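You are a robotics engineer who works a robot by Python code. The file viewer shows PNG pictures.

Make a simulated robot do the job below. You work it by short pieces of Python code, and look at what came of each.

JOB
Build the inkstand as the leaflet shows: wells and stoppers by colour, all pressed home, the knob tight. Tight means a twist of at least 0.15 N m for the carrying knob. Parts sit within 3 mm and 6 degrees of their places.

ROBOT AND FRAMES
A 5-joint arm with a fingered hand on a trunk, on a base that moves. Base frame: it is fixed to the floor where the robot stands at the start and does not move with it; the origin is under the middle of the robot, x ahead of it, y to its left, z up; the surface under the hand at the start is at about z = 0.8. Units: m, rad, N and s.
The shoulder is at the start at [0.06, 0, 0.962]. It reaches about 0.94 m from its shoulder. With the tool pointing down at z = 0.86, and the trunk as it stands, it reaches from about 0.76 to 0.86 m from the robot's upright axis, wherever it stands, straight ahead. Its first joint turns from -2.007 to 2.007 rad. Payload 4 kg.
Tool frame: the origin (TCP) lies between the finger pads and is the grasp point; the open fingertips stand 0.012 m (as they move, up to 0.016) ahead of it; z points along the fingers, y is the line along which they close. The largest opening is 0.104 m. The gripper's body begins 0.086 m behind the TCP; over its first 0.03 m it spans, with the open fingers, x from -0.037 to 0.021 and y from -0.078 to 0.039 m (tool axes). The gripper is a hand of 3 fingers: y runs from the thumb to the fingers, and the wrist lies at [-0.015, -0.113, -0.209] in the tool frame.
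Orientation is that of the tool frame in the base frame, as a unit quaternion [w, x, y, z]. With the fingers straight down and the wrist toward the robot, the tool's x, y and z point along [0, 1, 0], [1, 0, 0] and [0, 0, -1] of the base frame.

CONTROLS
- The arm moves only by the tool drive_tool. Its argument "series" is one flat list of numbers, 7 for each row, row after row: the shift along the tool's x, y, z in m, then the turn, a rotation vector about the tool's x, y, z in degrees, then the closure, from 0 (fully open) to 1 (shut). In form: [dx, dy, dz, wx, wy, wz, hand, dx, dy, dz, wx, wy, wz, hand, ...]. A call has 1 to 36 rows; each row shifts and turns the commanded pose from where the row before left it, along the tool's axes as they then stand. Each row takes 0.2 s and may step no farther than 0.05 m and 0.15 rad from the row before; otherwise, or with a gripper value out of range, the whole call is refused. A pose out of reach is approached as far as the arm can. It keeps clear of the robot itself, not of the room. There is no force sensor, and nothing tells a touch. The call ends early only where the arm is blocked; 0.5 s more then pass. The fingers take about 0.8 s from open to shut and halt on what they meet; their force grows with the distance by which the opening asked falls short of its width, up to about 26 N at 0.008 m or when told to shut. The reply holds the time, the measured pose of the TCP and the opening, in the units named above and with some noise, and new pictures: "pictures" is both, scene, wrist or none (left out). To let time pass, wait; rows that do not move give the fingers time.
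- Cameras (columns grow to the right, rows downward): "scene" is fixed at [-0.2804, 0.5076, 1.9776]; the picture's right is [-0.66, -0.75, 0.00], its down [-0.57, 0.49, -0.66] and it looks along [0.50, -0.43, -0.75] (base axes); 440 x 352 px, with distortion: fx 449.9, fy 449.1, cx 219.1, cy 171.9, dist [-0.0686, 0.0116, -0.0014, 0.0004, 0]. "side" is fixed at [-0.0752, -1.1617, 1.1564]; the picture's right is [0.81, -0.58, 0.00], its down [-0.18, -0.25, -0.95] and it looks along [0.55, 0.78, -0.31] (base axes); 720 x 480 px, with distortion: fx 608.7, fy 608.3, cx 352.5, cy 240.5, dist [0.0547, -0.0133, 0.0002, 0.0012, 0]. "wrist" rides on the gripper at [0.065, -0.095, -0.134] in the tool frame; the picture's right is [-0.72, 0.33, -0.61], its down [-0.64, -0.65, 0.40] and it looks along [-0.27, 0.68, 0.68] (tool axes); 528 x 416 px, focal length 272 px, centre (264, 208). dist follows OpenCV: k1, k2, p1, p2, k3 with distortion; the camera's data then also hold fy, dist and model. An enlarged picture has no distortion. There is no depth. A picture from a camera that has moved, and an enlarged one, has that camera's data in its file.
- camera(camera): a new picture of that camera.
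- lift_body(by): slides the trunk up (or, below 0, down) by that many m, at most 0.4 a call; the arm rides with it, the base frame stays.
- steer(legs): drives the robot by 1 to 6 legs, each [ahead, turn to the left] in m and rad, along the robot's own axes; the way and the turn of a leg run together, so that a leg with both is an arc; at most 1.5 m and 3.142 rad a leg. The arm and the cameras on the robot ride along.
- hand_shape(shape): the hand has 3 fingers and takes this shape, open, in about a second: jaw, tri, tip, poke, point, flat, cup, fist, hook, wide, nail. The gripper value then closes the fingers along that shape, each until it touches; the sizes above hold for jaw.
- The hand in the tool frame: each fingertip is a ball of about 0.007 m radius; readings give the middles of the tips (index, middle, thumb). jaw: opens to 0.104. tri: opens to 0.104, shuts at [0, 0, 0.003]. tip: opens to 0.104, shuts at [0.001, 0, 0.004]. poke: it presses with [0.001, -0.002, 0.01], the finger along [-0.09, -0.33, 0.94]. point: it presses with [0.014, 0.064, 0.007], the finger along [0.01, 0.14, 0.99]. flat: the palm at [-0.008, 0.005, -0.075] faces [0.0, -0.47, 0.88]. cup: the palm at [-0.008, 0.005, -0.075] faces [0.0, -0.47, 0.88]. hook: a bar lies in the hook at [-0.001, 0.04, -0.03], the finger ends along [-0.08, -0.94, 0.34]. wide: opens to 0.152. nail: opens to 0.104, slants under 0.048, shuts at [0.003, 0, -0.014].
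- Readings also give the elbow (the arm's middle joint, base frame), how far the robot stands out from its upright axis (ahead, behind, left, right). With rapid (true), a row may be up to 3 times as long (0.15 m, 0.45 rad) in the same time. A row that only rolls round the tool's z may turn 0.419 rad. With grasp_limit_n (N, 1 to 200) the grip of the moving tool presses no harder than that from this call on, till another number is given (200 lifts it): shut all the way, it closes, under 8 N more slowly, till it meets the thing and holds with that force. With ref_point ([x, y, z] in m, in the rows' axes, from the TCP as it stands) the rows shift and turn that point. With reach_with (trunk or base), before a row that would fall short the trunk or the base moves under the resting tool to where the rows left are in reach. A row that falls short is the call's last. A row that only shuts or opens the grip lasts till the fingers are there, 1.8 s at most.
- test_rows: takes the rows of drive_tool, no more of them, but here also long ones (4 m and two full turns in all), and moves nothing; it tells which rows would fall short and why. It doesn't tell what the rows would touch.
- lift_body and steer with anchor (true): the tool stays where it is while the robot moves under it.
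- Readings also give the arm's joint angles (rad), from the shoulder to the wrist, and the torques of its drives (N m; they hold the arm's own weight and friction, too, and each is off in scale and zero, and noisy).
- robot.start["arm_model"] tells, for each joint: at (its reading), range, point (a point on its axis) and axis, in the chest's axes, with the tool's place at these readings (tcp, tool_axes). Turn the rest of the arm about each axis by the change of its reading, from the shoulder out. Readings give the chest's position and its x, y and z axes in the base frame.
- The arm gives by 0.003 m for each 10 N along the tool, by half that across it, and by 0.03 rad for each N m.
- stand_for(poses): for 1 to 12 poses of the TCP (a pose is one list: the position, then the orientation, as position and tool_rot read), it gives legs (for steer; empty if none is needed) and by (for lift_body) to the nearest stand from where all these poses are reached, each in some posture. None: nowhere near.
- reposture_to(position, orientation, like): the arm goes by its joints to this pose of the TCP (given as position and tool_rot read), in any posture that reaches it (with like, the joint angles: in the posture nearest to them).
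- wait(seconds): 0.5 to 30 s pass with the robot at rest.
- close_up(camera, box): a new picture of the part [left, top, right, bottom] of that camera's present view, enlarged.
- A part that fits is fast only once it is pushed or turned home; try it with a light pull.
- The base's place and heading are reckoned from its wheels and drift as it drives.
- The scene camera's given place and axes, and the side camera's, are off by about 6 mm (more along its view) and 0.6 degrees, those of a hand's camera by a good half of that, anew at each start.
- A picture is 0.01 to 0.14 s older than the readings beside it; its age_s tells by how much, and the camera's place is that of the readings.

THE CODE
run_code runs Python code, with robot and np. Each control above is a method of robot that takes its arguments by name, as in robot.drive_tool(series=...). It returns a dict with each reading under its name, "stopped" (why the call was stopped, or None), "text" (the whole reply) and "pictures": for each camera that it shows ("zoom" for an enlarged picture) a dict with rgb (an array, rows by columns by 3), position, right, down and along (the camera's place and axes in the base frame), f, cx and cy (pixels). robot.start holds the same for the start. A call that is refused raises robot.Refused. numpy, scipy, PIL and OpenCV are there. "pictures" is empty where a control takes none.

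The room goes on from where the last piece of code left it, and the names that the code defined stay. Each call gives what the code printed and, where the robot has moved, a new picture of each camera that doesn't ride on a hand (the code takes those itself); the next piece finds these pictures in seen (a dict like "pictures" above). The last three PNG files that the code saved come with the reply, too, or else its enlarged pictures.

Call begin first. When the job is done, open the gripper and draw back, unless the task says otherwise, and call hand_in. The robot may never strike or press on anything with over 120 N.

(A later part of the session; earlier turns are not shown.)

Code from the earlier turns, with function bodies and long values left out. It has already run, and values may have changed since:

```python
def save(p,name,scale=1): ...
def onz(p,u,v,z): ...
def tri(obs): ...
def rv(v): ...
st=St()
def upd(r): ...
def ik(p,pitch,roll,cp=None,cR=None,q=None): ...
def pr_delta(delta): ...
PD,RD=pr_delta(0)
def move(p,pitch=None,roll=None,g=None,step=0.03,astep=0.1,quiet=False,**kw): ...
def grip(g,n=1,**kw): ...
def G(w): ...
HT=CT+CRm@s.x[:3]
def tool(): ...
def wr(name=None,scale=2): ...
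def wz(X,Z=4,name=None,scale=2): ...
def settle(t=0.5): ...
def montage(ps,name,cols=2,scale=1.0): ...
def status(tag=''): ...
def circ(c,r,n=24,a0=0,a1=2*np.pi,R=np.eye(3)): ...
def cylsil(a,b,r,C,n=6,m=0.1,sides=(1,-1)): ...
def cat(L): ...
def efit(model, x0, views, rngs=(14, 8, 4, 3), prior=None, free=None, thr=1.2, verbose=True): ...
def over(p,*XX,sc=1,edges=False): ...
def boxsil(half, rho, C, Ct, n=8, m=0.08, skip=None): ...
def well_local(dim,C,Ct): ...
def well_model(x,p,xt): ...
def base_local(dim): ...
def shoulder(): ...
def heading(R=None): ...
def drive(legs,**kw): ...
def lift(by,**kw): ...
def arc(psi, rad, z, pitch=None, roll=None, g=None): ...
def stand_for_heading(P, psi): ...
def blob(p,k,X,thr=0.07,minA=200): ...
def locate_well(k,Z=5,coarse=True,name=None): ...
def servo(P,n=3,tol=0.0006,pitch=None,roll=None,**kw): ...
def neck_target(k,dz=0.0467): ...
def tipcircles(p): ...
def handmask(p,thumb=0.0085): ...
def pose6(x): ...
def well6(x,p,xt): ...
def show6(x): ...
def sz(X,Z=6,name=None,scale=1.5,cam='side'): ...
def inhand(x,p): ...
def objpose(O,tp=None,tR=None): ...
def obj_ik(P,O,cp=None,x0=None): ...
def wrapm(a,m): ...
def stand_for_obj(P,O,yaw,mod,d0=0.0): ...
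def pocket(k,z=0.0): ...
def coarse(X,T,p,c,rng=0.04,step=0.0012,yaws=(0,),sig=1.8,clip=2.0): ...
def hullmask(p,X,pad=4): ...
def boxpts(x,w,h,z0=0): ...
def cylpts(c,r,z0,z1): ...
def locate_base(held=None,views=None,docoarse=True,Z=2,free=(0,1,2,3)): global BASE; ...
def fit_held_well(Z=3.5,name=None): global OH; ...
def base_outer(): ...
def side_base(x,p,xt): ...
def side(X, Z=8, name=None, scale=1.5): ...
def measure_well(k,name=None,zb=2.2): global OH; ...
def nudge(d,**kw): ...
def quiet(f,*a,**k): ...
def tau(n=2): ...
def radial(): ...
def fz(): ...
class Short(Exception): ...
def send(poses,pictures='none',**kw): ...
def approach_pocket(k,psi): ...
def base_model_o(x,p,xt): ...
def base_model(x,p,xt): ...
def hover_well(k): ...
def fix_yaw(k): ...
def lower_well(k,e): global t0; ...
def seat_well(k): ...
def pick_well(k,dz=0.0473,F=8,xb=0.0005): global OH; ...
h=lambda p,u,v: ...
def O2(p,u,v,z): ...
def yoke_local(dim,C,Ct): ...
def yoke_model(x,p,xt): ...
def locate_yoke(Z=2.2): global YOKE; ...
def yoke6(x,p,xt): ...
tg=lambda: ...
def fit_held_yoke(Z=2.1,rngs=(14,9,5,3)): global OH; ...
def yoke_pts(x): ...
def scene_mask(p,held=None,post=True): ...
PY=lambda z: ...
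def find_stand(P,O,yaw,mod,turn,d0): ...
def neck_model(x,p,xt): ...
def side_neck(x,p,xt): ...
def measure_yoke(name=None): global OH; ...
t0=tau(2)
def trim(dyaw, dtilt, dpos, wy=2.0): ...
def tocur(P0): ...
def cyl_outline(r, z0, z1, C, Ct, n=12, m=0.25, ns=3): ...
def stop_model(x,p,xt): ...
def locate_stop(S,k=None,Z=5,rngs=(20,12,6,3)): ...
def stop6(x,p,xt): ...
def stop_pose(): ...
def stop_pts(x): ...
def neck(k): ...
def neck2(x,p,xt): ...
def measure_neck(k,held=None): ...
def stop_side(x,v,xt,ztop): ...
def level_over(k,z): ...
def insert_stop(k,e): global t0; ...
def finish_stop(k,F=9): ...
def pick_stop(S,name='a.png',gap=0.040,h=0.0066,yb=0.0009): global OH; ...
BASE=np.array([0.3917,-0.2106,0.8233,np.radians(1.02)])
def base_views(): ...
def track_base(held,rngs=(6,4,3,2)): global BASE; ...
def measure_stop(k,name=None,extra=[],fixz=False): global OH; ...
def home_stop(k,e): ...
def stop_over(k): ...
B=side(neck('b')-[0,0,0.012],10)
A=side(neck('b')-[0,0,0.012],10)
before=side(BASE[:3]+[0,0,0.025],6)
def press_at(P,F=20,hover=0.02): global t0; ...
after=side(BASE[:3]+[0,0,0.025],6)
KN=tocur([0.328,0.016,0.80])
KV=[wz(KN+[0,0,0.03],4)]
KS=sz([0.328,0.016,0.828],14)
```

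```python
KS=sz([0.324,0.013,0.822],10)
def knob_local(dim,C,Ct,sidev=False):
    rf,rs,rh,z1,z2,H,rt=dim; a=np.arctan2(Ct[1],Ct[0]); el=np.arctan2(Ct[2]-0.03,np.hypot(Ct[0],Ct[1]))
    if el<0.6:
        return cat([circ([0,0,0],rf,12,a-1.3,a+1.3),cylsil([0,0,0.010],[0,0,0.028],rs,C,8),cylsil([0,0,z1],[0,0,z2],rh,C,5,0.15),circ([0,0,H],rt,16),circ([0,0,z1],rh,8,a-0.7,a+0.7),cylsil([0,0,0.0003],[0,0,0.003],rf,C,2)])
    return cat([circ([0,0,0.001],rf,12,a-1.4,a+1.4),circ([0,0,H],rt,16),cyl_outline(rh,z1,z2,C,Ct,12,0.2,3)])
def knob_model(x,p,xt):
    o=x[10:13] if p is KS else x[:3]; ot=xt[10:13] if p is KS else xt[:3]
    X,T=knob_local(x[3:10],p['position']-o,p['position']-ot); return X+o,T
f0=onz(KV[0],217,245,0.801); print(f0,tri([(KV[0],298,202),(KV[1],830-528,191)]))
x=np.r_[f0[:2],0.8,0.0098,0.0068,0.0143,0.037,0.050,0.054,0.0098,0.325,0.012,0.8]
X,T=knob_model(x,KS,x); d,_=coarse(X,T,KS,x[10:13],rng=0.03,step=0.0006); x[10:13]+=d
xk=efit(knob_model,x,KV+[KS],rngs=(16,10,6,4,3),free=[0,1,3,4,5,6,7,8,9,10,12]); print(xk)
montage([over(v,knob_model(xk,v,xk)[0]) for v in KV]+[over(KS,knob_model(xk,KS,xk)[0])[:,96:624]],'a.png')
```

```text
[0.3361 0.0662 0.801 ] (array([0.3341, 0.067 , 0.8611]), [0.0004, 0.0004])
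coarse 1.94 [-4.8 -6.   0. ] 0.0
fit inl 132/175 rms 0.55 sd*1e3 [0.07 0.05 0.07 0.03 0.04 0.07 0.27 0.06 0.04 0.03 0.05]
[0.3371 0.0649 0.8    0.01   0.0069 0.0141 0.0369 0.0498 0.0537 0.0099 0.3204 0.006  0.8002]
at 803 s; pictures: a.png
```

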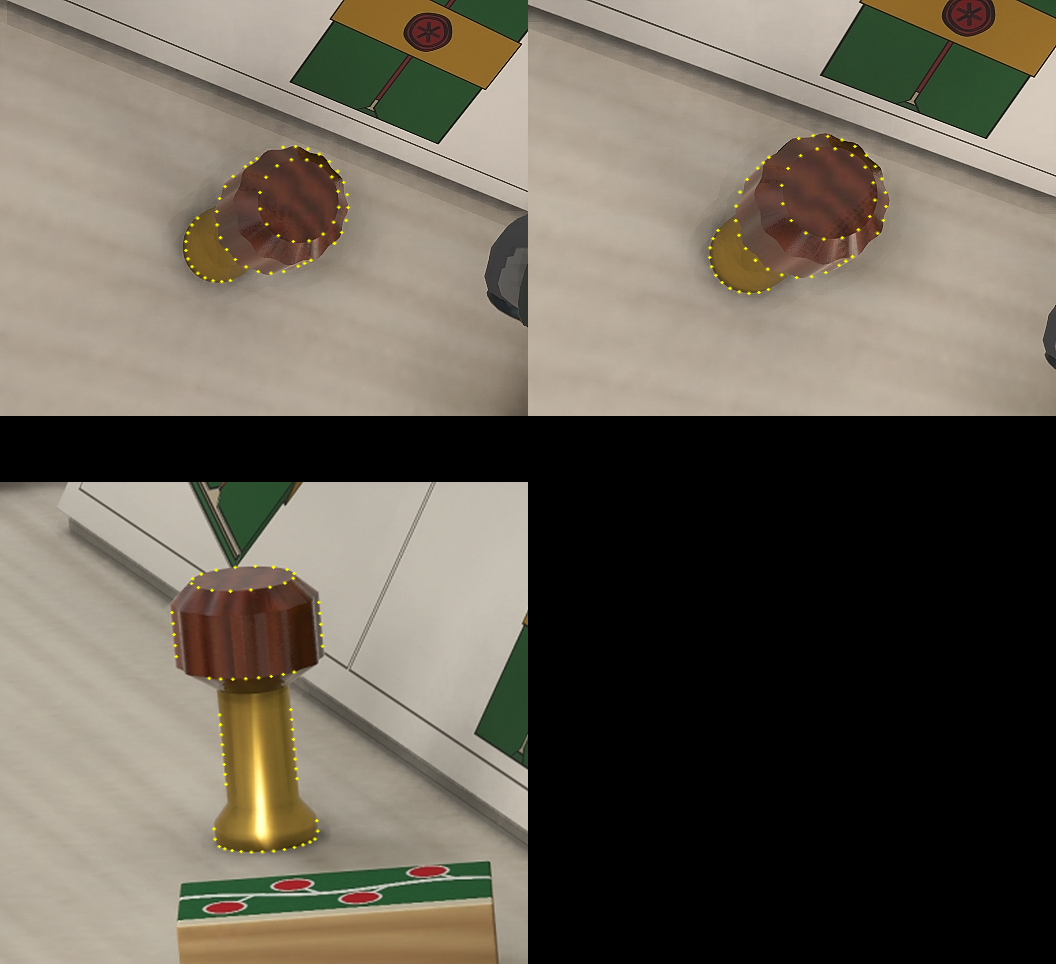

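```python
KDIM=xk[3:10].copy(); KN=xk[:3].copy()
def knob5(x,p,xt):
    R=rv([x[3],x[4],0]); Rt=rv([xt[3],xt[4],0]); X,T=knob_local(KDIM,R.T@(p['position']-x[:3]),Rt.T@(p['position']-xt[:3])); return X@R.T+x[:3],T@R.T
def knob_wrist(x,p,xt):
    R=rv([x[3],x[4],0]); Rt=rv([xt[3],xt[4],0]); C=R.T@(p['position']-x[:3]); Ct=Rt.T@(p['position']-xt[:3]); a=np.arctan2(Ct[1],Ct[0])
    X,T=cat([knob_local(KDIM,C,Ct),cylsil([0,0,0.008],[0,0,0.016],KDIM[1],C,4)]); return X@R.T+x[:3],T@R.T
def locate_knob(rngs=(14,8,4,3)):
    global KN
    p=wz(KN+[0,0,0.032],3.3); p['mask']=handmask(p); x=efit(knob5,np.r_[KN,0,0],[p],rngs=rngs,free=[0,1]); KN=x[:3].copy(); print('knob',KN); return p
tg=lambda: KN+[0,0,0.043]-st.Rc@np.array([-0.0002,0.0004,0.0036])
servo(tg()+[0,0,0.035]); settle(); p0=locate_knob()
servo(tg()+[0,0,0.015]); settle(); p0=locate_knob()
servo(tg(),step=0.003); settle(); p1=locate_knob(); e=tg()-tool()[0]; print('grasp err',e*1e3)
assert np.abs(e).max()<0.003
if np.abs(e[:2]).max()>0.0008: nudge(e*0.5); p1=locate_knob(); print('grasp err',(tg()-tool()[0])*1e3)
OH=inhand(np.r_[KN,0,0,0],p1)
grip(1.0,grasp_limit_n=5); grip(1.0,grasp_limit_n=10); settle(); p2=wz(KN+[0,0,0.032],3.3)
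move(st.pc+[0,0,0.008],step=0.004,quiet=True); move(st.pc+[0,0,0.02],step=0.015,quiet=True); settle()
x0=stop_pose(); p=wz(x0[:3]+[0,0,0.03],3.3); p['mask']=handmask(p)
x=efit(knob_wrist,x0,[p],rngs=(14,8,4,3),prior=lambda x:np.r_[(x[2]-x0[2])/0.0003]); OH=inhand(np.r_[x,0],p); print('held',x,OH[0]*1e3,st.gap,st.tips.ravel())
montage([over(p1,knob5(np.r_[KN,0,0],p1,np.r_[KN,0,0])[0]),p2,over(p,knob_wrist(x,p,x)[0]),sz([0.324,0.013,0.86],8)['rgb'][30:446,96:624]],'a.png')
```

```text
servo left mm [ 0.3 -0.2  0.5] tool [0.3365 0.0654 0.8811] head -11.51
fit inl 38/51 rms 0.77 sd*1e3 [0.08 0.08]
knob [0.3367 0.0649 0.8   ]
servo left mm [ 0.5 -0.   0.2] tool [0.3359 0.0651 0.8614] head -11.51
fit inl 37/53 rms 0.83 sd*1e3 [0.1  0.12]
knob [0.3372 0.0645 0.8   ]
servo left mm [-0.3  0.4 -0.3] tool [0.3371 0.0644 0.8469] head -11.56
fit inl 33/51 rms 0.86 sd*1e3 [0.11 0.11]
knob [0.3376 0.0642 0.8   ]
grasp err [ 0.1545  0.1024 -0.2856]
grip 1.0 gap 0.0238 tips [[0.0087, 0.0182, 0.0042], [-0.0092, 0.0173, 0.0028], [0.0001, -0.02, 0.0032]]
grip 1.0 gap 0.0218 tips [[0.0096, 0.0174, 0.0042], [-0.009, 0.0176, 0.0038], [0.0003, -0.0187, 0.0023]]
fit inl 28/32 rms 0.44 sd*1e3 [0.08 0.07 0.14 1.53 1.88]
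held [0.3359 0.0658 0.8281 0.0041 0.0096] [ 0.4893  0.0316 46.9246] 0.0212 [ 0.0096  0.0174  0.0042 -0.009   0.0176  0.0038  0.001  -0.0188  0.0031]
at 815 s; pictures: scene, side, a.png
```

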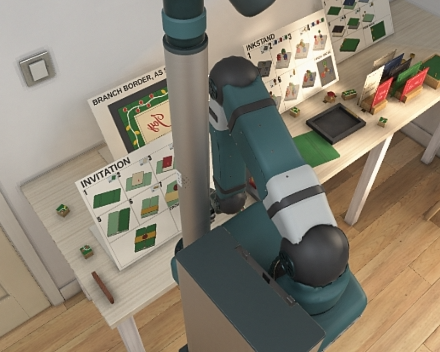

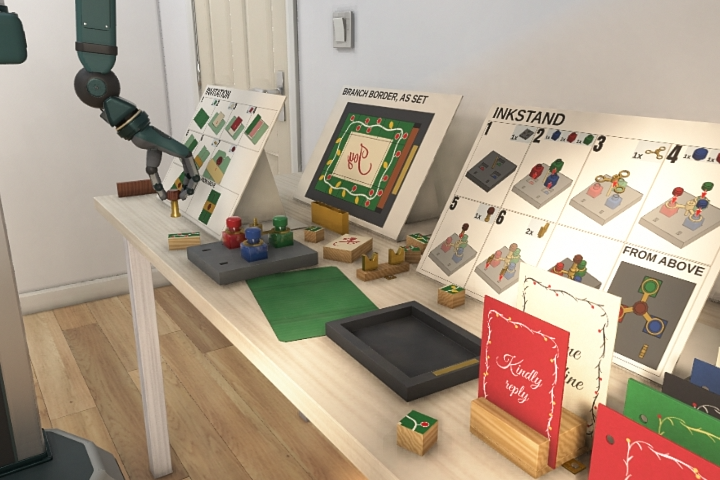

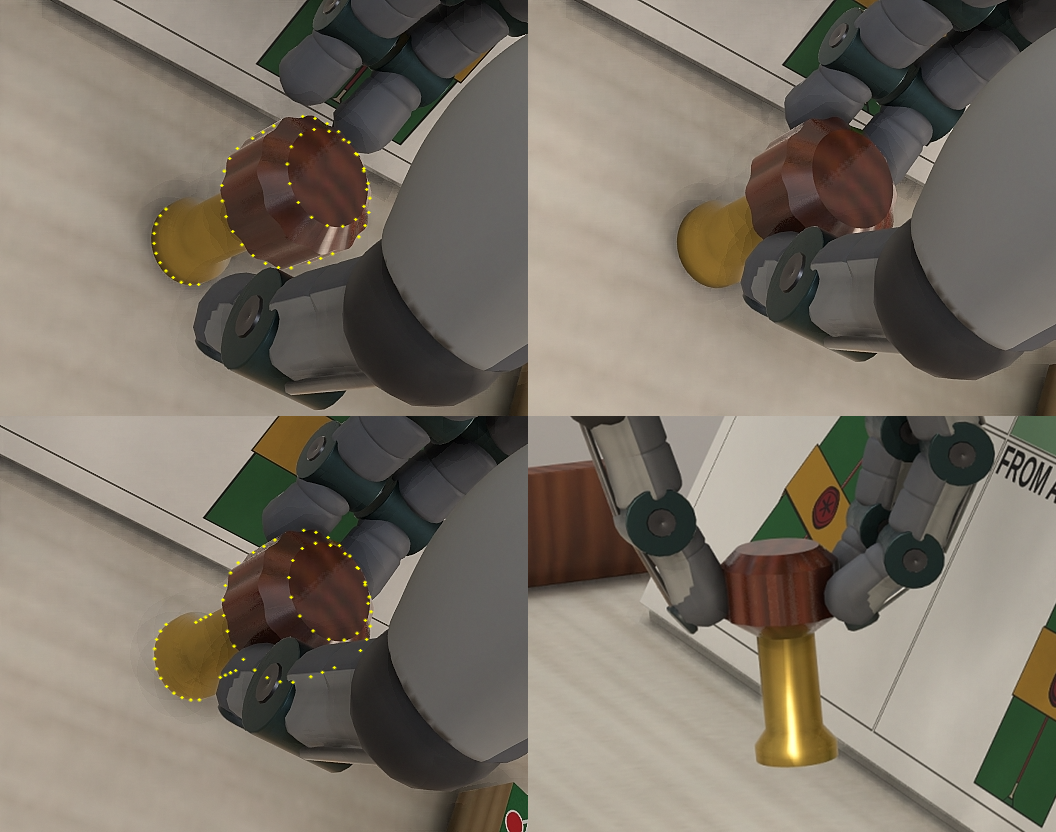

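```python
move([0.345,0.06,1.0],step=0.02,quiet=True)
drive([[0.26,0]])
def knob_pts(x): return np.vstack([cylpts([0,0,0],0.0102,0,0.034),cylpts([0,0,0],0.015,0.034,0.054)])@rv([x[3],x[4],0]).T+x[:3]
move([0.37,-0.20,1.06],quiet=True); settle()
vs=locate_base(knob_pts(stop_pose()),Z=2.2)
move(PY(0.10)-st.Rc@OH[0],quiet=True); settle(); track_base(knob_pts(stop_pose()))
move(PY(0.072)-st.Rc@OH[0],quiet=True,step=0.01); settle()
def post_model(x,p,xt):
    a=np.arctan2(*(p['position']-xt[:3])[1::-1])
    return cat([cylsil(x[:3]-[0,0,0.008],x[:3]-[0,0,0.001],0.003,p['position'],8),circ(x[:3],0.0024,8,a+np.pi-1.2,a+np.pi+1.2)])
POSTZ=0.053
def measure_knob(name=None,big=False,extra=[]):
    global OH
    x0=stop_pose(); track_base(knob_pts(x0))
    p=wz(x0[:3]+[0,0,0.025],3.3); p['mask']=handmask(p); s_=side(x0[:3]+[0,0,0.02],8)
    def mdl(x,v,xt):
        if v is p: return knob_wrist(x,v,xt)
        R=rv([x[3],x[4],0]); C=R.T@(v['position']-x[:3]); a=np.arctan2(*(v['position']-xt[:3])[1::-1])
        X,T=cat([circ([0,0,0],0.01,12,a-1.3,a+1.3),cylsil([0,0,0.010],[0,0,0.028],KDIM[1],C,10),circ([0,0,KDIM[5]],KDIM[6],12),cylsil([0,0,0.0003],[0,0,0.003],0.01,C,2)]); return X@R.T+x[:3],T@R.T
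    x=efit(mdl,x0,[p,s_],rngs=(14,10,6,4,3) if big else (8,5,4,3)); OH=inhand(np.r_[x,0],p)
    u=rv([x[3],x[4],0])[:,2]; e=x[:3]-PY(POSTZ)
    print('KNOB foot err mm',(e*1e3).round(2),'tilt',np.degrees(u[:2]).round(2),'in hand',(OH[0]*1e3).round(2),st.gap)
    P_=PY(POSTZ)
    if name: montage(extra+[over(p,mdl(x,p,x)[0],post_model(P_,p,P_)[0]),over(s_,mdl(x,s_,x)[0],post_model(P_,s_,P_)[0])[:,96:624]],name)
    return e
e=measure_knob('a.png',True)
s_=side(PY(POSTZ),14); v=wz(PY(POSTZ),6); v['mask']=handmask(v)|hullmask(v,knob_pts(stop_pose()),2)
xp=efit(post_model,PY(POSTZ),[s_,v],rngs=(10,6,4,3)); print('post',(xp-PY(0))*1e3)
montage([over(v,post_model(xp,v,xp)[0]),over(s_,post_model(xp,s_,xp)[0])[30:446,96:624]],'b.png')
```

```text
base [-0.0757 -0.064  -1.531 ] -87.7 shoulder [-0.0703 -0.1234  1.3089] tcp [ 0.3561 -0.1975  0.9998] stopped None
coarse 1.5 [0.8 3.2 0. ] 0.0
fit inl 86/97 rms 0.45 sd*1e3 [0.07 0.07 0.2  0.82]
base [ 0.4026 -0.1971  0.8232] 2.18
fit inl 144/149 rms 0.60 sd*1e3 [0.05 0.06 0.16 0.78]
BASE [ 0.4028 -0.1973  0.8234] 2.32
fit inl 120/121 rms 0.62 sd*1e3 [0.07 0.07 0.19 0.97]
BASE [ 0.4012 -0.1983  0.8227] 2.24
fit inl 74/79 rms 0.53 sd*1e3 [0.05 0.07 0.03 2.11 2.67]
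KNOB foot err mm [ 2.29  0.34 18.55] tilt [0.15 0.08] in hand [ 0.17  0.47 47.4 ] 0.021
fit inl 35/45 rms 0.55 sd*1e3 [0.02 0.03 0.04]
post [ 0.2035  0.1366 52.0048]
at 823 s; pictures: scene, side, a.png, b.png
```

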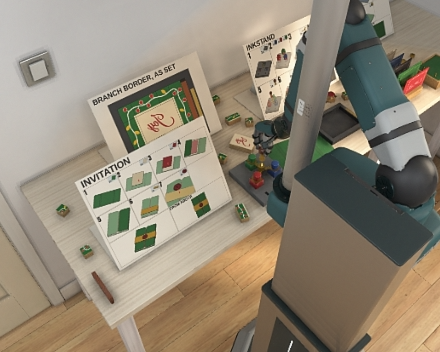

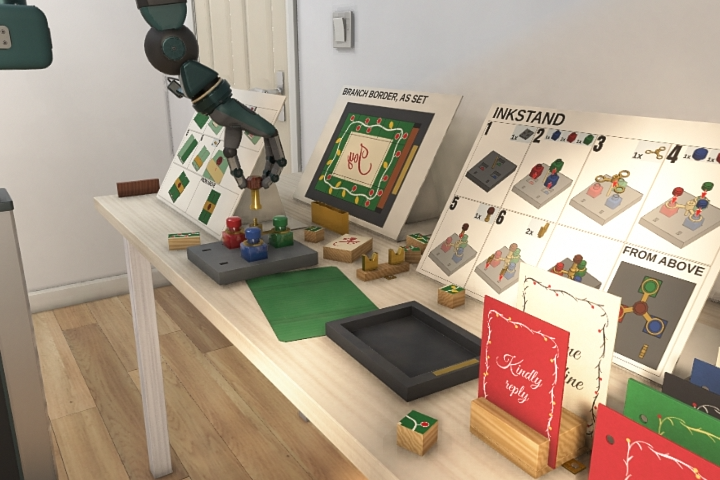

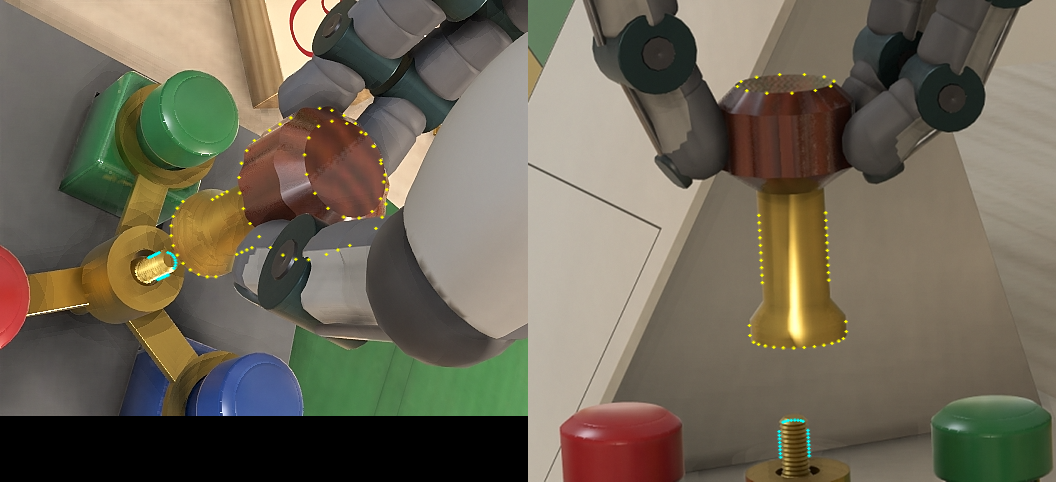

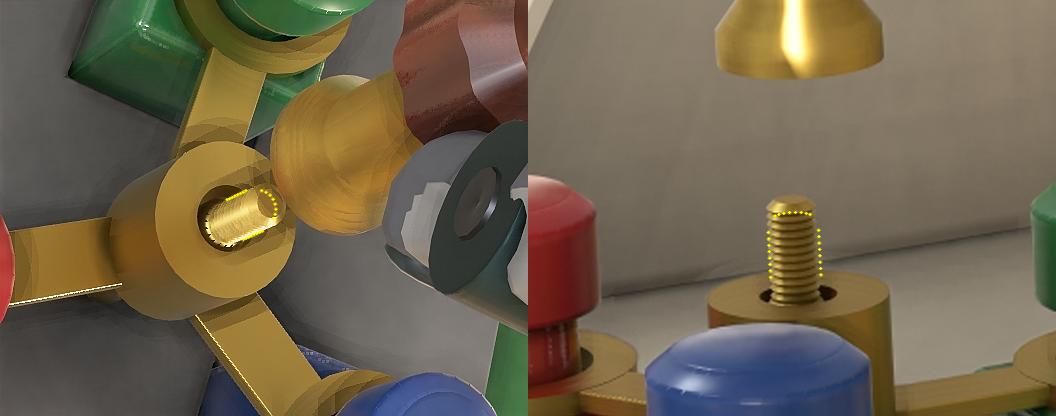

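```python
POSTZ=0.054; e[2]-=0.001
t0=tau(2)
nudge([-e[0],-e[1],0.005-e[2]],step=0.005); e=quiet(measure_knob)
nudge([-e[0]*0.7,-e[1]*0.7,0.0015-e[2]],step=0.002); e=quiet(measure_knob)
for i in range(4):
    if np.abs(e[:2]).max()<0.00045: break
    nudge([-e[0]*0.5,-e[1]*0.5,0]); e=quiet(measure_knob)
nudge([-e[0]*0.4,-e[1]*0.4,-0.002-e[2]],step=0.001); print('F',fz().round(1)); e=quiet(measure_knob,'a.png')
```

```text
BASE [ 0.4007 -0.1985  0.8225] 2.22
KNOB foot err mm [0.2  0.15 5.7 ] tilt [0.41 0.17] in hand [ 0.17  0.44 47.43] 0.021
BASE [ 0.4017 -0.1978  0.8227] 2.3
KNOB foot err mm [0.65 0.06 1.88] tilt [0.26 0.48] in hand [ 0.06  0.67 47.22] 0.021
BASE [ 0.4012 -0.1984  0.8229] 2.19
KNOB foot err mm [-0.36  1.3   0.83] tilt [ 0.44 -1.88] in hand [ 1.31  0.21 47.69] 0.0197
BASE [ 0.4012 -0.1984  0.8228] 2.19
KNOB foot err mm [-0.13  1.19  0.78] tilt [ 0.09 -1.5 ] in hand [ 1.22  0.44 47.83] 0.0192
BASE [ 0.4022 -0.1981  0.8233] 2.24
KNOB foot err mm [ 0.75 -0.42  1.25] tilt [-0.33 -1.1 ] in hand [ 0.93  0.92 47.57] 0.0192
BASE [ 0.4014 -0.1979  0.8224] 2.27
KNOB foot err mm [-0.49 -0.43  0.84] tilt [ 0.03 -1.35] in hand [ 1.04  0.59 47.74] 0.0192
F -1.1
BASE [ 0.4011 -0.1978  0.8227] 2.21
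KNOB foot err mm [ 0.12 -0.24 -2.28] tilt [ 0.15 -1.66] in hand [ 1.2   0.42 47.82] 0.0192
at 832 s; pictures: scene, side, a.png
```

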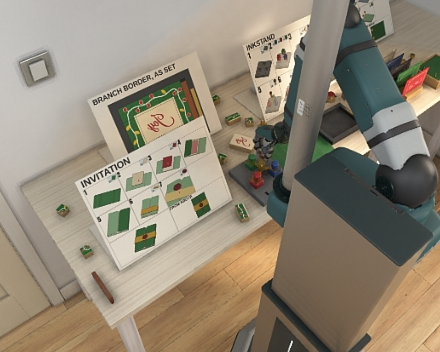

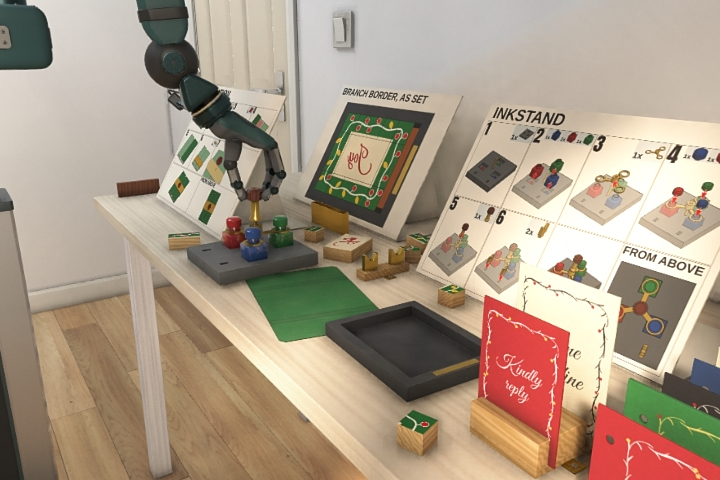

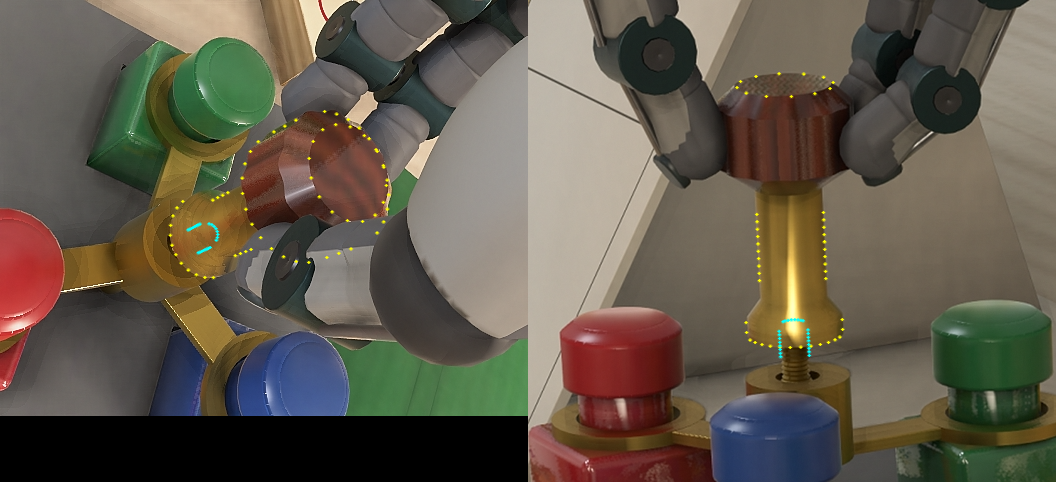

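```python
u=rv(objpose(OH)[3:6])[:,2]
trim(0,-u[:2],np.r_[-e[:2]*0.5,-0.0005],wy=0.0001); e=quiet(measure_knob)
for i in range(7):
    nudge([-e[0]*0.3,-e[1]*0.3,-0.0018],step=0.001); print('F',fz().round(1)); e=quiet(measure_knob,'a.png')
    if fz()>2.5: break
```

```text
TRIM left deg [ 0. -0. -0.] [142.55  -2.65]
BASE [ 0.4008 -0.1979  0.8226] 2.23
KNOB foot err mm [-0.36 -0.17 -3.16] tilt [ 0.63 -0.34] in hand [ 0.98 -0.06 47.5 ] 0.0202
F -1.2
BASE [ 0.4008 -0.1979  0.8227] 2.29
KNOB foot err mm [-0.49  0.17 -4.42] tilt [ 0.72 -0.14] in hand [ 0.8  -0.13 47.57] 0.0202
F -0.3
BASE [ 0.4019 -0.1979  0.8232] 2.29
KNOB foot err mm [-0.07 -0.33 -5.63] tilt [0.18 0.84] in hand [ 0.38  0.38 47.32] 0.021
F -0.5
BASE [ 0.4007 -0.1981  0.8224] 2.24
KNOB foot err mm [-0.01  0.43 -7.85] tilt [ 0.58 -0.72] in hand [ 0.92  0.   47.56] 0.0209
F 1.5
BASE [ 0.4009 -0.1978  0.822 ] 2.32
KNOB foot err mm [-0.02  0.45 -7.9 ] tilt [ 0.6  -0.66] in hand [ 0.94 -0.17 47.21] 0.0205
F 3.1
BASE [ 0.4009 -0.1978  0.8219] 2.32
KNOB foot err mm [-0.02  0.47 -7.88] tilt [ 0.62 -0.71] in hand [ 0.93 -0.36 46.92] 0.0209
at 839 s; pictures: scene, side, a.png
```

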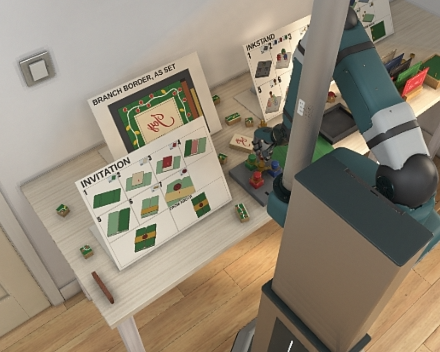

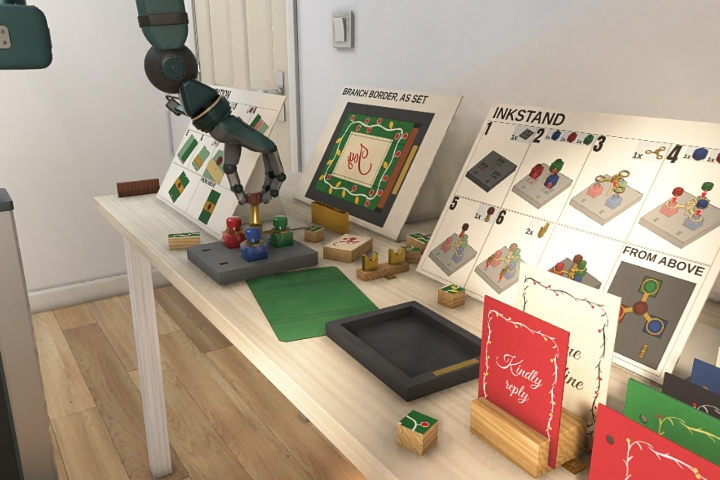

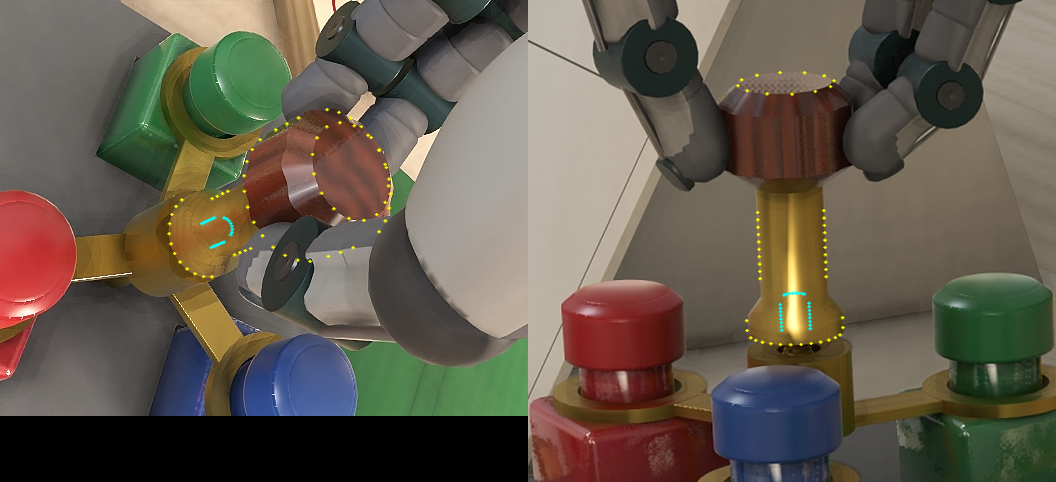

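```python
nudge([0,0,tool()[0][2]-st.pc[2]],step=0.002)
grip(G(0.042)); move(st.pc+[0,0,0.05],step=0.01,quiet=True); settle()
A=side(PY(0.065),9)
upd(robot.hand_shape(shape='tip')); st.g=0; grip(G(0.042)); print(st.tips)
DT=np.arange(-44,45,2.0); TAB=np.array([pr_delta(np.radians(d)) for d in DT])
def prd(d): return np.interp(d,DT,TAB[:,0]),np.interp(d,DT,TAB[:,1])
PC=np.array([0.0004,-0.0005,0.0034])
def pinch_pose(C,d):
    pi_,ro=prd(d); p=np.array(C,float)
    for i in range(3): q,R,ok=ik(p,pi_,ro); p=C-R@PC
    return p,R,pi_,ro,q,ok
C=PY(0.046+0.0435)
for d in [35,20,0,-20,-35]:
    p,R,pi_,ro,q,ok=pinch_pose(C,d); print(d,ok,q,'cam',p+R@HT,'head',np.degrees(heading(R)).round(1),'palm',p+R@[0,0,-0.1])
print('card corner',tocur([0.38,-0.118,0.8]),tocur([0.515,-0.118,1.067]))
save(A,'a.png',1.3)
```

```text
grip 0.596153846153846 gap 0.0409 tips [[0.0082, 0.028, 0.0038], [-0.0098, 0.0285, 0.0037], [-0.0008, -0.0288, 0.0031]]
grip 0.596153846153846 gap 0.0407 tips [[0.0001, 0.026, 0.0036], [-0.0089, -0.004, -0.0485], [-0.0001, -0.0279, 0.0038]]
[[ 0.0001  0.026   0.0036]
 [-0.0089 -0.004  -0.0485]
 [-0.0001 -0.0279  0.0038]]
35 True [-1.4072  1.009   2.1763 -0.8693 -0.8015] cam [ 0.25   -0.1301  0.9963] head 28.0 palm [ 0.3758 -0.1497  0.9995]
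20 True [-1.3775  0.9569  2.1242 -0.6346 -0.4427] cam [ 0.2815 -0.1173  1.029 ] head 11.3 palm [ 0.3959 -0.1703  1.011 ]
0 True [-1.3406  0.9493  2.106  -0.5595 -0.0001] cam [ 0.3138 -0.1138  1.0526] head -10.8 palm [ 0.4013 -0.1983  1.0148]
-20 True [-1.3099  0.9781  2.1443 -0.6758  0.4425] cam [ 0.329  -0.1223  1.0653] head -32.5 palm [ 0.3859 -0.2223  1.0108]
-35 True [-1.2937  1.0595  2.1916 -0.935   0.8013] cam [ 0.3201 -0.1341  1.0662] head -48.5 palm [ 0.3601 -0.2346  0.9991]
card corner [ 0.4016 -0.061   0.7986] [ 0.5361 -0.0501  1.0656]
at 846 s; pictures: scene, side, a.png
```

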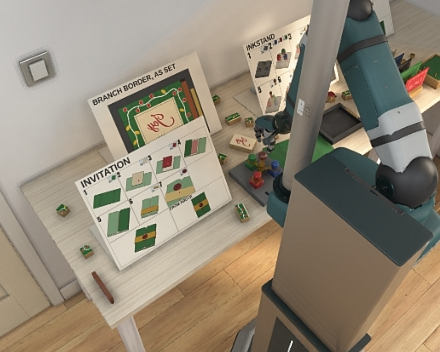

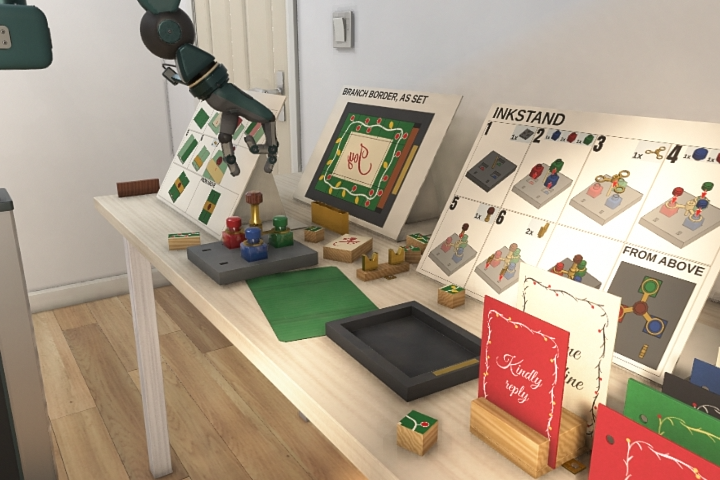

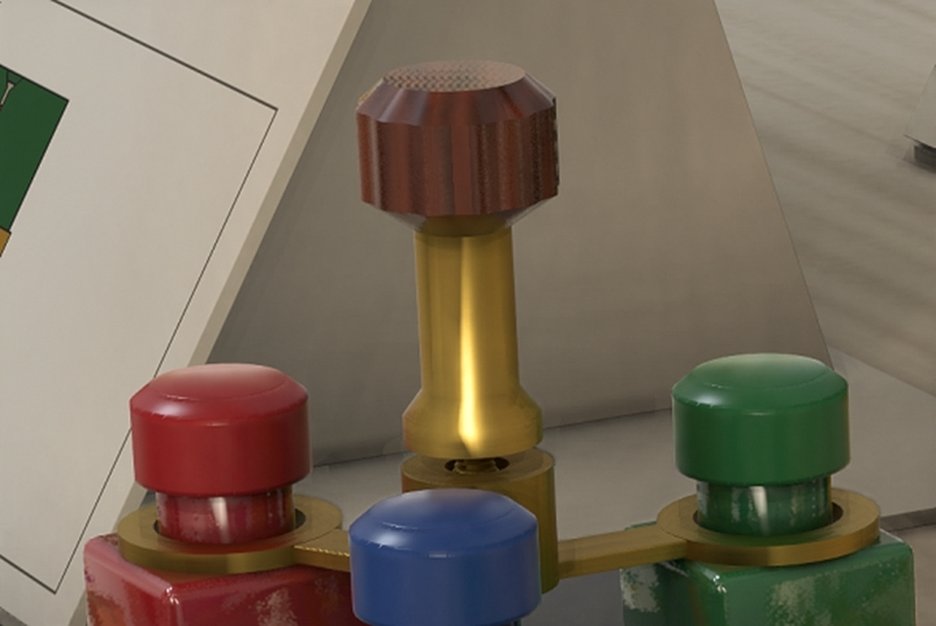

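```python
status()
print(BASE)
import inspect
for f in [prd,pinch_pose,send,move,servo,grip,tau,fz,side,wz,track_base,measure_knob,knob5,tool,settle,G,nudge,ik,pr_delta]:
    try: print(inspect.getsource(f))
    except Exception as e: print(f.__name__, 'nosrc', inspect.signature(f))
a=side(PY(0.065),6,'a.png')
b=wr('b.png')
```

```text
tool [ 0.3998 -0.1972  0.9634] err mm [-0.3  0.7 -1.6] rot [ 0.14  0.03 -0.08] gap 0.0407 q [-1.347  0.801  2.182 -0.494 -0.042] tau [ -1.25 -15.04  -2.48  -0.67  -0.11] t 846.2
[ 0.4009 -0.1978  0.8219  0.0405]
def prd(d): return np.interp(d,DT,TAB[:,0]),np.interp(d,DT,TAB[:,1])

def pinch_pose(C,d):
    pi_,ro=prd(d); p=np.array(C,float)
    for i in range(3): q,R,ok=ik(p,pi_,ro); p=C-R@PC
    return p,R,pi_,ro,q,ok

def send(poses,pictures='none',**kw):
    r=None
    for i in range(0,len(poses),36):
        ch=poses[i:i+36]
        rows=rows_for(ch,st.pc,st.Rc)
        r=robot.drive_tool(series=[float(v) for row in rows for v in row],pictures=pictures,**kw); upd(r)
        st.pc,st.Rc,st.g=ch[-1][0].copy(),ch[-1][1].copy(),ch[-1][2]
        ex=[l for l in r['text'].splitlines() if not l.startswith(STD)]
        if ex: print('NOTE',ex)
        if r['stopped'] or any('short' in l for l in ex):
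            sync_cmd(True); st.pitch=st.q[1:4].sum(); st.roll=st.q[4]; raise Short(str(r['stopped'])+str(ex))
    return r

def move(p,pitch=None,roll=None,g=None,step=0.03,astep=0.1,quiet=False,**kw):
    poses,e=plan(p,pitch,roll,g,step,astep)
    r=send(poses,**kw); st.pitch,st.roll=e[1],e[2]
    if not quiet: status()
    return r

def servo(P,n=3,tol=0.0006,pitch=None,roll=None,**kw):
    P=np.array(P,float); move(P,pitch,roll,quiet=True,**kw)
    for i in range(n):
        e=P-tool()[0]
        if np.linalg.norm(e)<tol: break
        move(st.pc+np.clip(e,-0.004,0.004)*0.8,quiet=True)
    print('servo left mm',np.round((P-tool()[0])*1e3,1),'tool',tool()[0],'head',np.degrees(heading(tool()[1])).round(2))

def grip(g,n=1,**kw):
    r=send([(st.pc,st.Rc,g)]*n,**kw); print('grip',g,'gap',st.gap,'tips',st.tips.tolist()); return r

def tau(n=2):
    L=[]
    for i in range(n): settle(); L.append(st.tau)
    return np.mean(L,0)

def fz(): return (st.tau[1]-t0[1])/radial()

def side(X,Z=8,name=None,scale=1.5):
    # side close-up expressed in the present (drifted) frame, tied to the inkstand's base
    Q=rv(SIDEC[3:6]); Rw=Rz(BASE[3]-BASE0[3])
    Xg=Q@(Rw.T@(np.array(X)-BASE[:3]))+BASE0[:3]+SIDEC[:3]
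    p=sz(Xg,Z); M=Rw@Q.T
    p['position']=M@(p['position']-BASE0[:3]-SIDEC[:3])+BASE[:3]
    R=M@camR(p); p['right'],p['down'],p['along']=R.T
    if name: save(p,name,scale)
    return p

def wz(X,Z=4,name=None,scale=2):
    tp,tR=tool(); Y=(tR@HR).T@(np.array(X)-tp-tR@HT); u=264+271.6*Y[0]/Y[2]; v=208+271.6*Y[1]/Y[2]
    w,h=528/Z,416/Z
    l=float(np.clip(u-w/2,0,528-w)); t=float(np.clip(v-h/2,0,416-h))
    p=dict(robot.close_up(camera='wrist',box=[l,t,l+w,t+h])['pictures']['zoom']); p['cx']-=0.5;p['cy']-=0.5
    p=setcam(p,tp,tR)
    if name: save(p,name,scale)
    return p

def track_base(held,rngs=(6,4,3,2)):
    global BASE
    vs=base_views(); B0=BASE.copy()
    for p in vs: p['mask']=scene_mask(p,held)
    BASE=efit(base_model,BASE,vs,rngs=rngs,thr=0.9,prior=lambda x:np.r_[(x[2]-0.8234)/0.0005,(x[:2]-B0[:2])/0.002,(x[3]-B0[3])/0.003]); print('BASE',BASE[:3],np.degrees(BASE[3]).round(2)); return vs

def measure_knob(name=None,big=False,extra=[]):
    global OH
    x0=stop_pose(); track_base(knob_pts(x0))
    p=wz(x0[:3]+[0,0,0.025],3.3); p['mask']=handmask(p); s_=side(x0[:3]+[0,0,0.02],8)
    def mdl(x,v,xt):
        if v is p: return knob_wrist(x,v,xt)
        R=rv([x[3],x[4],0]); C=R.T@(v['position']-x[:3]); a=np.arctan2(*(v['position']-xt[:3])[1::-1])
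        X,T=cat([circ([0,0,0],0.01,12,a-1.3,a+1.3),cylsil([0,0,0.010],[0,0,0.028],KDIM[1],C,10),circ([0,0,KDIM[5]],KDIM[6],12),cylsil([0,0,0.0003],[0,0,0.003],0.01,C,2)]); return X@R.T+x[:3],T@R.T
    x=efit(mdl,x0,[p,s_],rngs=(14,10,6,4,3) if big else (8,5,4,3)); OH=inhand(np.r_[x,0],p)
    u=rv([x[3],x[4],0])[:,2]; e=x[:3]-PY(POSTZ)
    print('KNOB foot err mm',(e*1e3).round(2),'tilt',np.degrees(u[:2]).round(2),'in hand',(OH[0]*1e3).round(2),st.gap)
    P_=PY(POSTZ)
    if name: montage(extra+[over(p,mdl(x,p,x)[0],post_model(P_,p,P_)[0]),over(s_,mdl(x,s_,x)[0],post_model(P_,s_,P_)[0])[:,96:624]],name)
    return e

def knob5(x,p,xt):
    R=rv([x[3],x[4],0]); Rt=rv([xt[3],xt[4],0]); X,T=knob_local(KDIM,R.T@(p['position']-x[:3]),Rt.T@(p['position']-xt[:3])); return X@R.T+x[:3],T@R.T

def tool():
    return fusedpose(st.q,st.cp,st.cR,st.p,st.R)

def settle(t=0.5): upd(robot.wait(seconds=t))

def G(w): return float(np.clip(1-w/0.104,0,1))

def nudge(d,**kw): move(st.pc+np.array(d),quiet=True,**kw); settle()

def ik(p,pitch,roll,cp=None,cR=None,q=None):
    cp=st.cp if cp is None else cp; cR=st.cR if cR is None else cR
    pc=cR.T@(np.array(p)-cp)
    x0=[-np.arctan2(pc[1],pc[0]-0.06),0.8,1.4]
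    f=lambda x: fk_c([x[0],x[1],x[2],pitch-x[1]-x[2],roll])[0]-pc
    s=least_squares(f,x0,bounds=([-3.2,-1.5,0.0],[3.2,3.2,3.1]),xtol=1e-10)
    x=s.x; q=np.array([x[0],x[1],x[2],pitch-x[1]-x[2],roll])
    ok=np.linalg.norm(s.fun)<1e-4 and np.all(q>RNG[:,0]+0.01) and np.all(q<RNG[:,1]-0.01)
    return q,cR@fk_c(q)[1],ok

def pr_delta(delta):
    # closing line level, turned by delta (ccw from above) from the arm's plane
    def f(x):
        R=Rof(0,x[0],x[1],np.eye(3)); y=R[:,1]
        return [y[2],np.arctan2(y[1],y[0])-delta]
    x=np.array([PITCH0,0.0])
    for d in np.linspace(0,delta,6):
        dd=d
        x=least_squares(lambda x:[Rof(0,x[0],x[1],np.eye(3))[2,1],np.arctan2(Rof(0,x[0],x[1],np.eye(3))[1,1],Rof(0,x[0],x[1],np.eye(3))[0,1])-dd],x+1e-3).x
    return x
at 846 s; pictures: a.png, b.png
```

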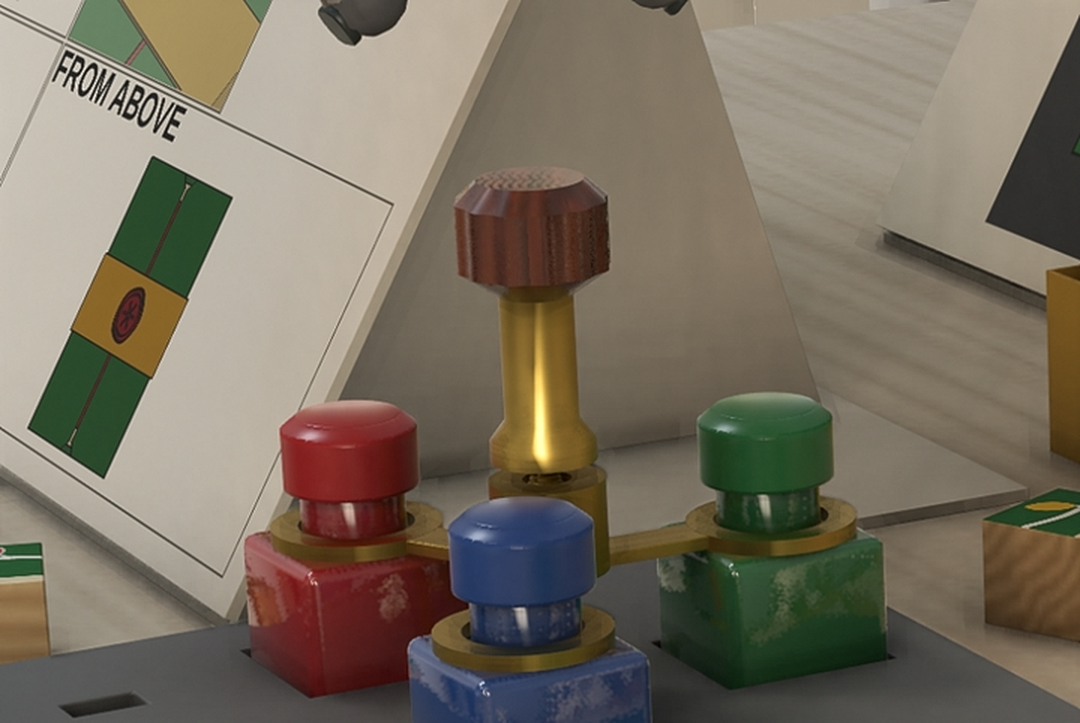

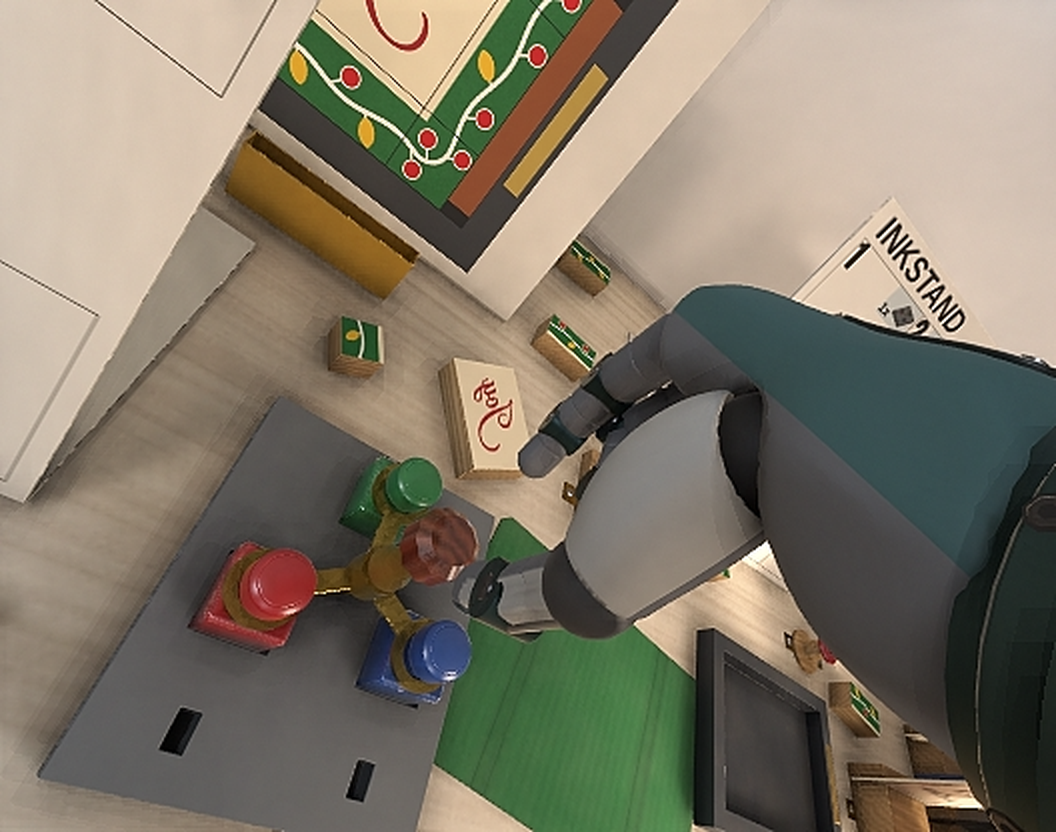

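```python
print(DT); print(np.degrees(TAB).round(1))
C=PY(0.046+0.0435); print('C',C)
for d in [35,25,15,5,0,-5,-15,-25,-35]:
    p,R,pi_,ro,q,ok=pinch_pose(C,d)
    print(d,p.round(4),np.degrees(heading(R)).round(1),'y',R[:,1].round(3),'z',R[:,2].round(3),q.round(3),ok)
print(st.pitch,st.roll,PD,RD)
```

```text
[-44. -42. -40. -38. -36. -34. -32. -30. -28. -26. -24. -22. -20. -18. -16. -14. -12. -10.  -8.  -6.  -4.  -2.   0.   2.   4.   6.   8.  10.  12.  14.  16.
  18.  20.  22.  24.  26.  28.  30.  32.  34.  36.  38.  40.  42.  44.]
[[123.2  60.4]
 [125.9  56.9]
 [128.2  53.6]
 [130.2  50.4]
 [131.9  47.4]
 [133.5  44.4]
 [134.8  41.6]
 [136.   38.8]
 [137.   36. ]
 [138.   33.3]
 [138.8  30.6]
 [139.5  28. ]
 [140.2  25.4]
 [140.7  22.8]
 [141.2  20.2]
 [141.7  17.6]
 [142.   15.1]
 [142.3  12.6]
 [142.6  10. ]
 [142.8   7.5]
 [142.9   5. ]
 [143.    2.5]
 [143.   -0. ]
 [143.   -2.5]
 [142.9  -5. ]
 [142.8  -7.5]
 [142.6 -10. ]
 [142.3 -12.6]
 [142.  -15.1]
 [141.7 -17.6]
 [141.2 -20.2]
 [140.7 -22.8]
 [140.2 -25.4]
 [139.5 -28. ]
 [138.8 -30.6]
 [138.  -33.3]
 [137.  -36. ]
 [136.  -38.8]
 [134.8 -41.6]
 [133.5 -44.4]
 [131.9 -47.4]
 [130.2 -50.4]
 [128.2 -53.6]
 [125.9 -56.9]
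 [123.2 -60.4]]
C [ 0.4009 -0.1978  0.9114]
35 [ 0.4006 -0.1963  0.9145] 28.0 y [0.883 0.47  0.   ] z [ 0.248 -0.466 -0.849] [-1.407  1.009  2.176 -0.869 -0.802] True
25 [ 0.4011 -0.1969  0.9148] 16.9 y [ 0.957  0.291 -0.   ] z [ 0.102 -0.336 -0.936] [-1.387  0.967  2.139 -0.69  -0.558] True
15 [ 0.4013 -0.1975  0.9148] 5.8 y [ 0.995  0.101 -0.   ] z [ 0.02  -0.201 -0.979] [-1.368  0.951  2.114 -0.596 -0.33 ] True
5 [ 0.4014 -0.1981  0.9149] -5.3 y [ 0.996 -0.092 -0.   ] z [-0.006 -0.066 -0.998] [-1.349  0.948  2.105 -0.56  -0.109] True
0 [ 0.4013 -0.1983  0.9148] -10.8 y [ 0.982 -0.187 -0.   ] z [-0. -0. -1.] [-1.341  0.949  2.106 -0.559 -0.   ] True
-5 [ 0.4012 -0.1986  0.9148] -16.3 y [ 0.96 -0.28 -0.  ] z [ 0.018  0.063 -0.998] [-1.332  0.953  2.111 -0.571  0.109] True
-15 [ 0.4008 -0.199   0.9147] -27.2 y [ 0.89  -0.456 -0.   ] z [ 0.092  0.18  -0.979] [-1.317  0.966  2.13  -0.628  0.33 ] True
-25 [ 0.4003 -0.1994  0.9145] -37.9 y [ 0.789 -0.614 -0.   ] z [ 0.216  0.277 -0.936] [-1.304  0.996  2.16  -0.741  0.558] True
-35 [ 0.3996 -0.1996  0.9141] -48.5 y [ 0.663 -0.749  0.   ] z [ 0.395  0.35  -0.849] [-1.294  1.06   2.192 -0.935  0.801] True
2.4879878112923413 -0.04629271726846354 2.495894806393189 -7.519039924421056e-05
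at 846 s; pictures: none, as the robot has not moved
```

```python
def goto_d(C,d,g=None,**kw):
    p,R,pi_,ro,q,ok=pinch_pose(C,d); assert ok
    move(p,pi_,ro,g,quiet=True,**kw)
def pinch_c():
    tp,tR=tool(); return tp+tR@PC
goto_d(C+[0,0,0.05],33); settle()
goto_d(C+[0,0,0.02],33,step=0.015); settle()
print((pinch_c()-C)*1e3)
goto_d(C,33,step=0.01); settle()
print((pinch_c()-C)*1e3); status()
a=side(PY(0.075),7,'a.png'); b=wz(C,2.5,'b.png')
```

```text
[ 1.3305  0.4766 19.7117]
[ 1.1969  1.7013 -1.3498]
 tool [ 0.4019 -0.1947  0.9133] err mm [ 1.2  1.7 -1.3] rot [ 0.27  0.02 -0.01] gap 0.0427 q [-1.407  1.002  2.162 -0.822 -0.745] tau [ -0.88 -15.55  -1.03  -0.68  -0.03] t 851.9
at 852 s; pictures: scene, side, a.png, b.png
```

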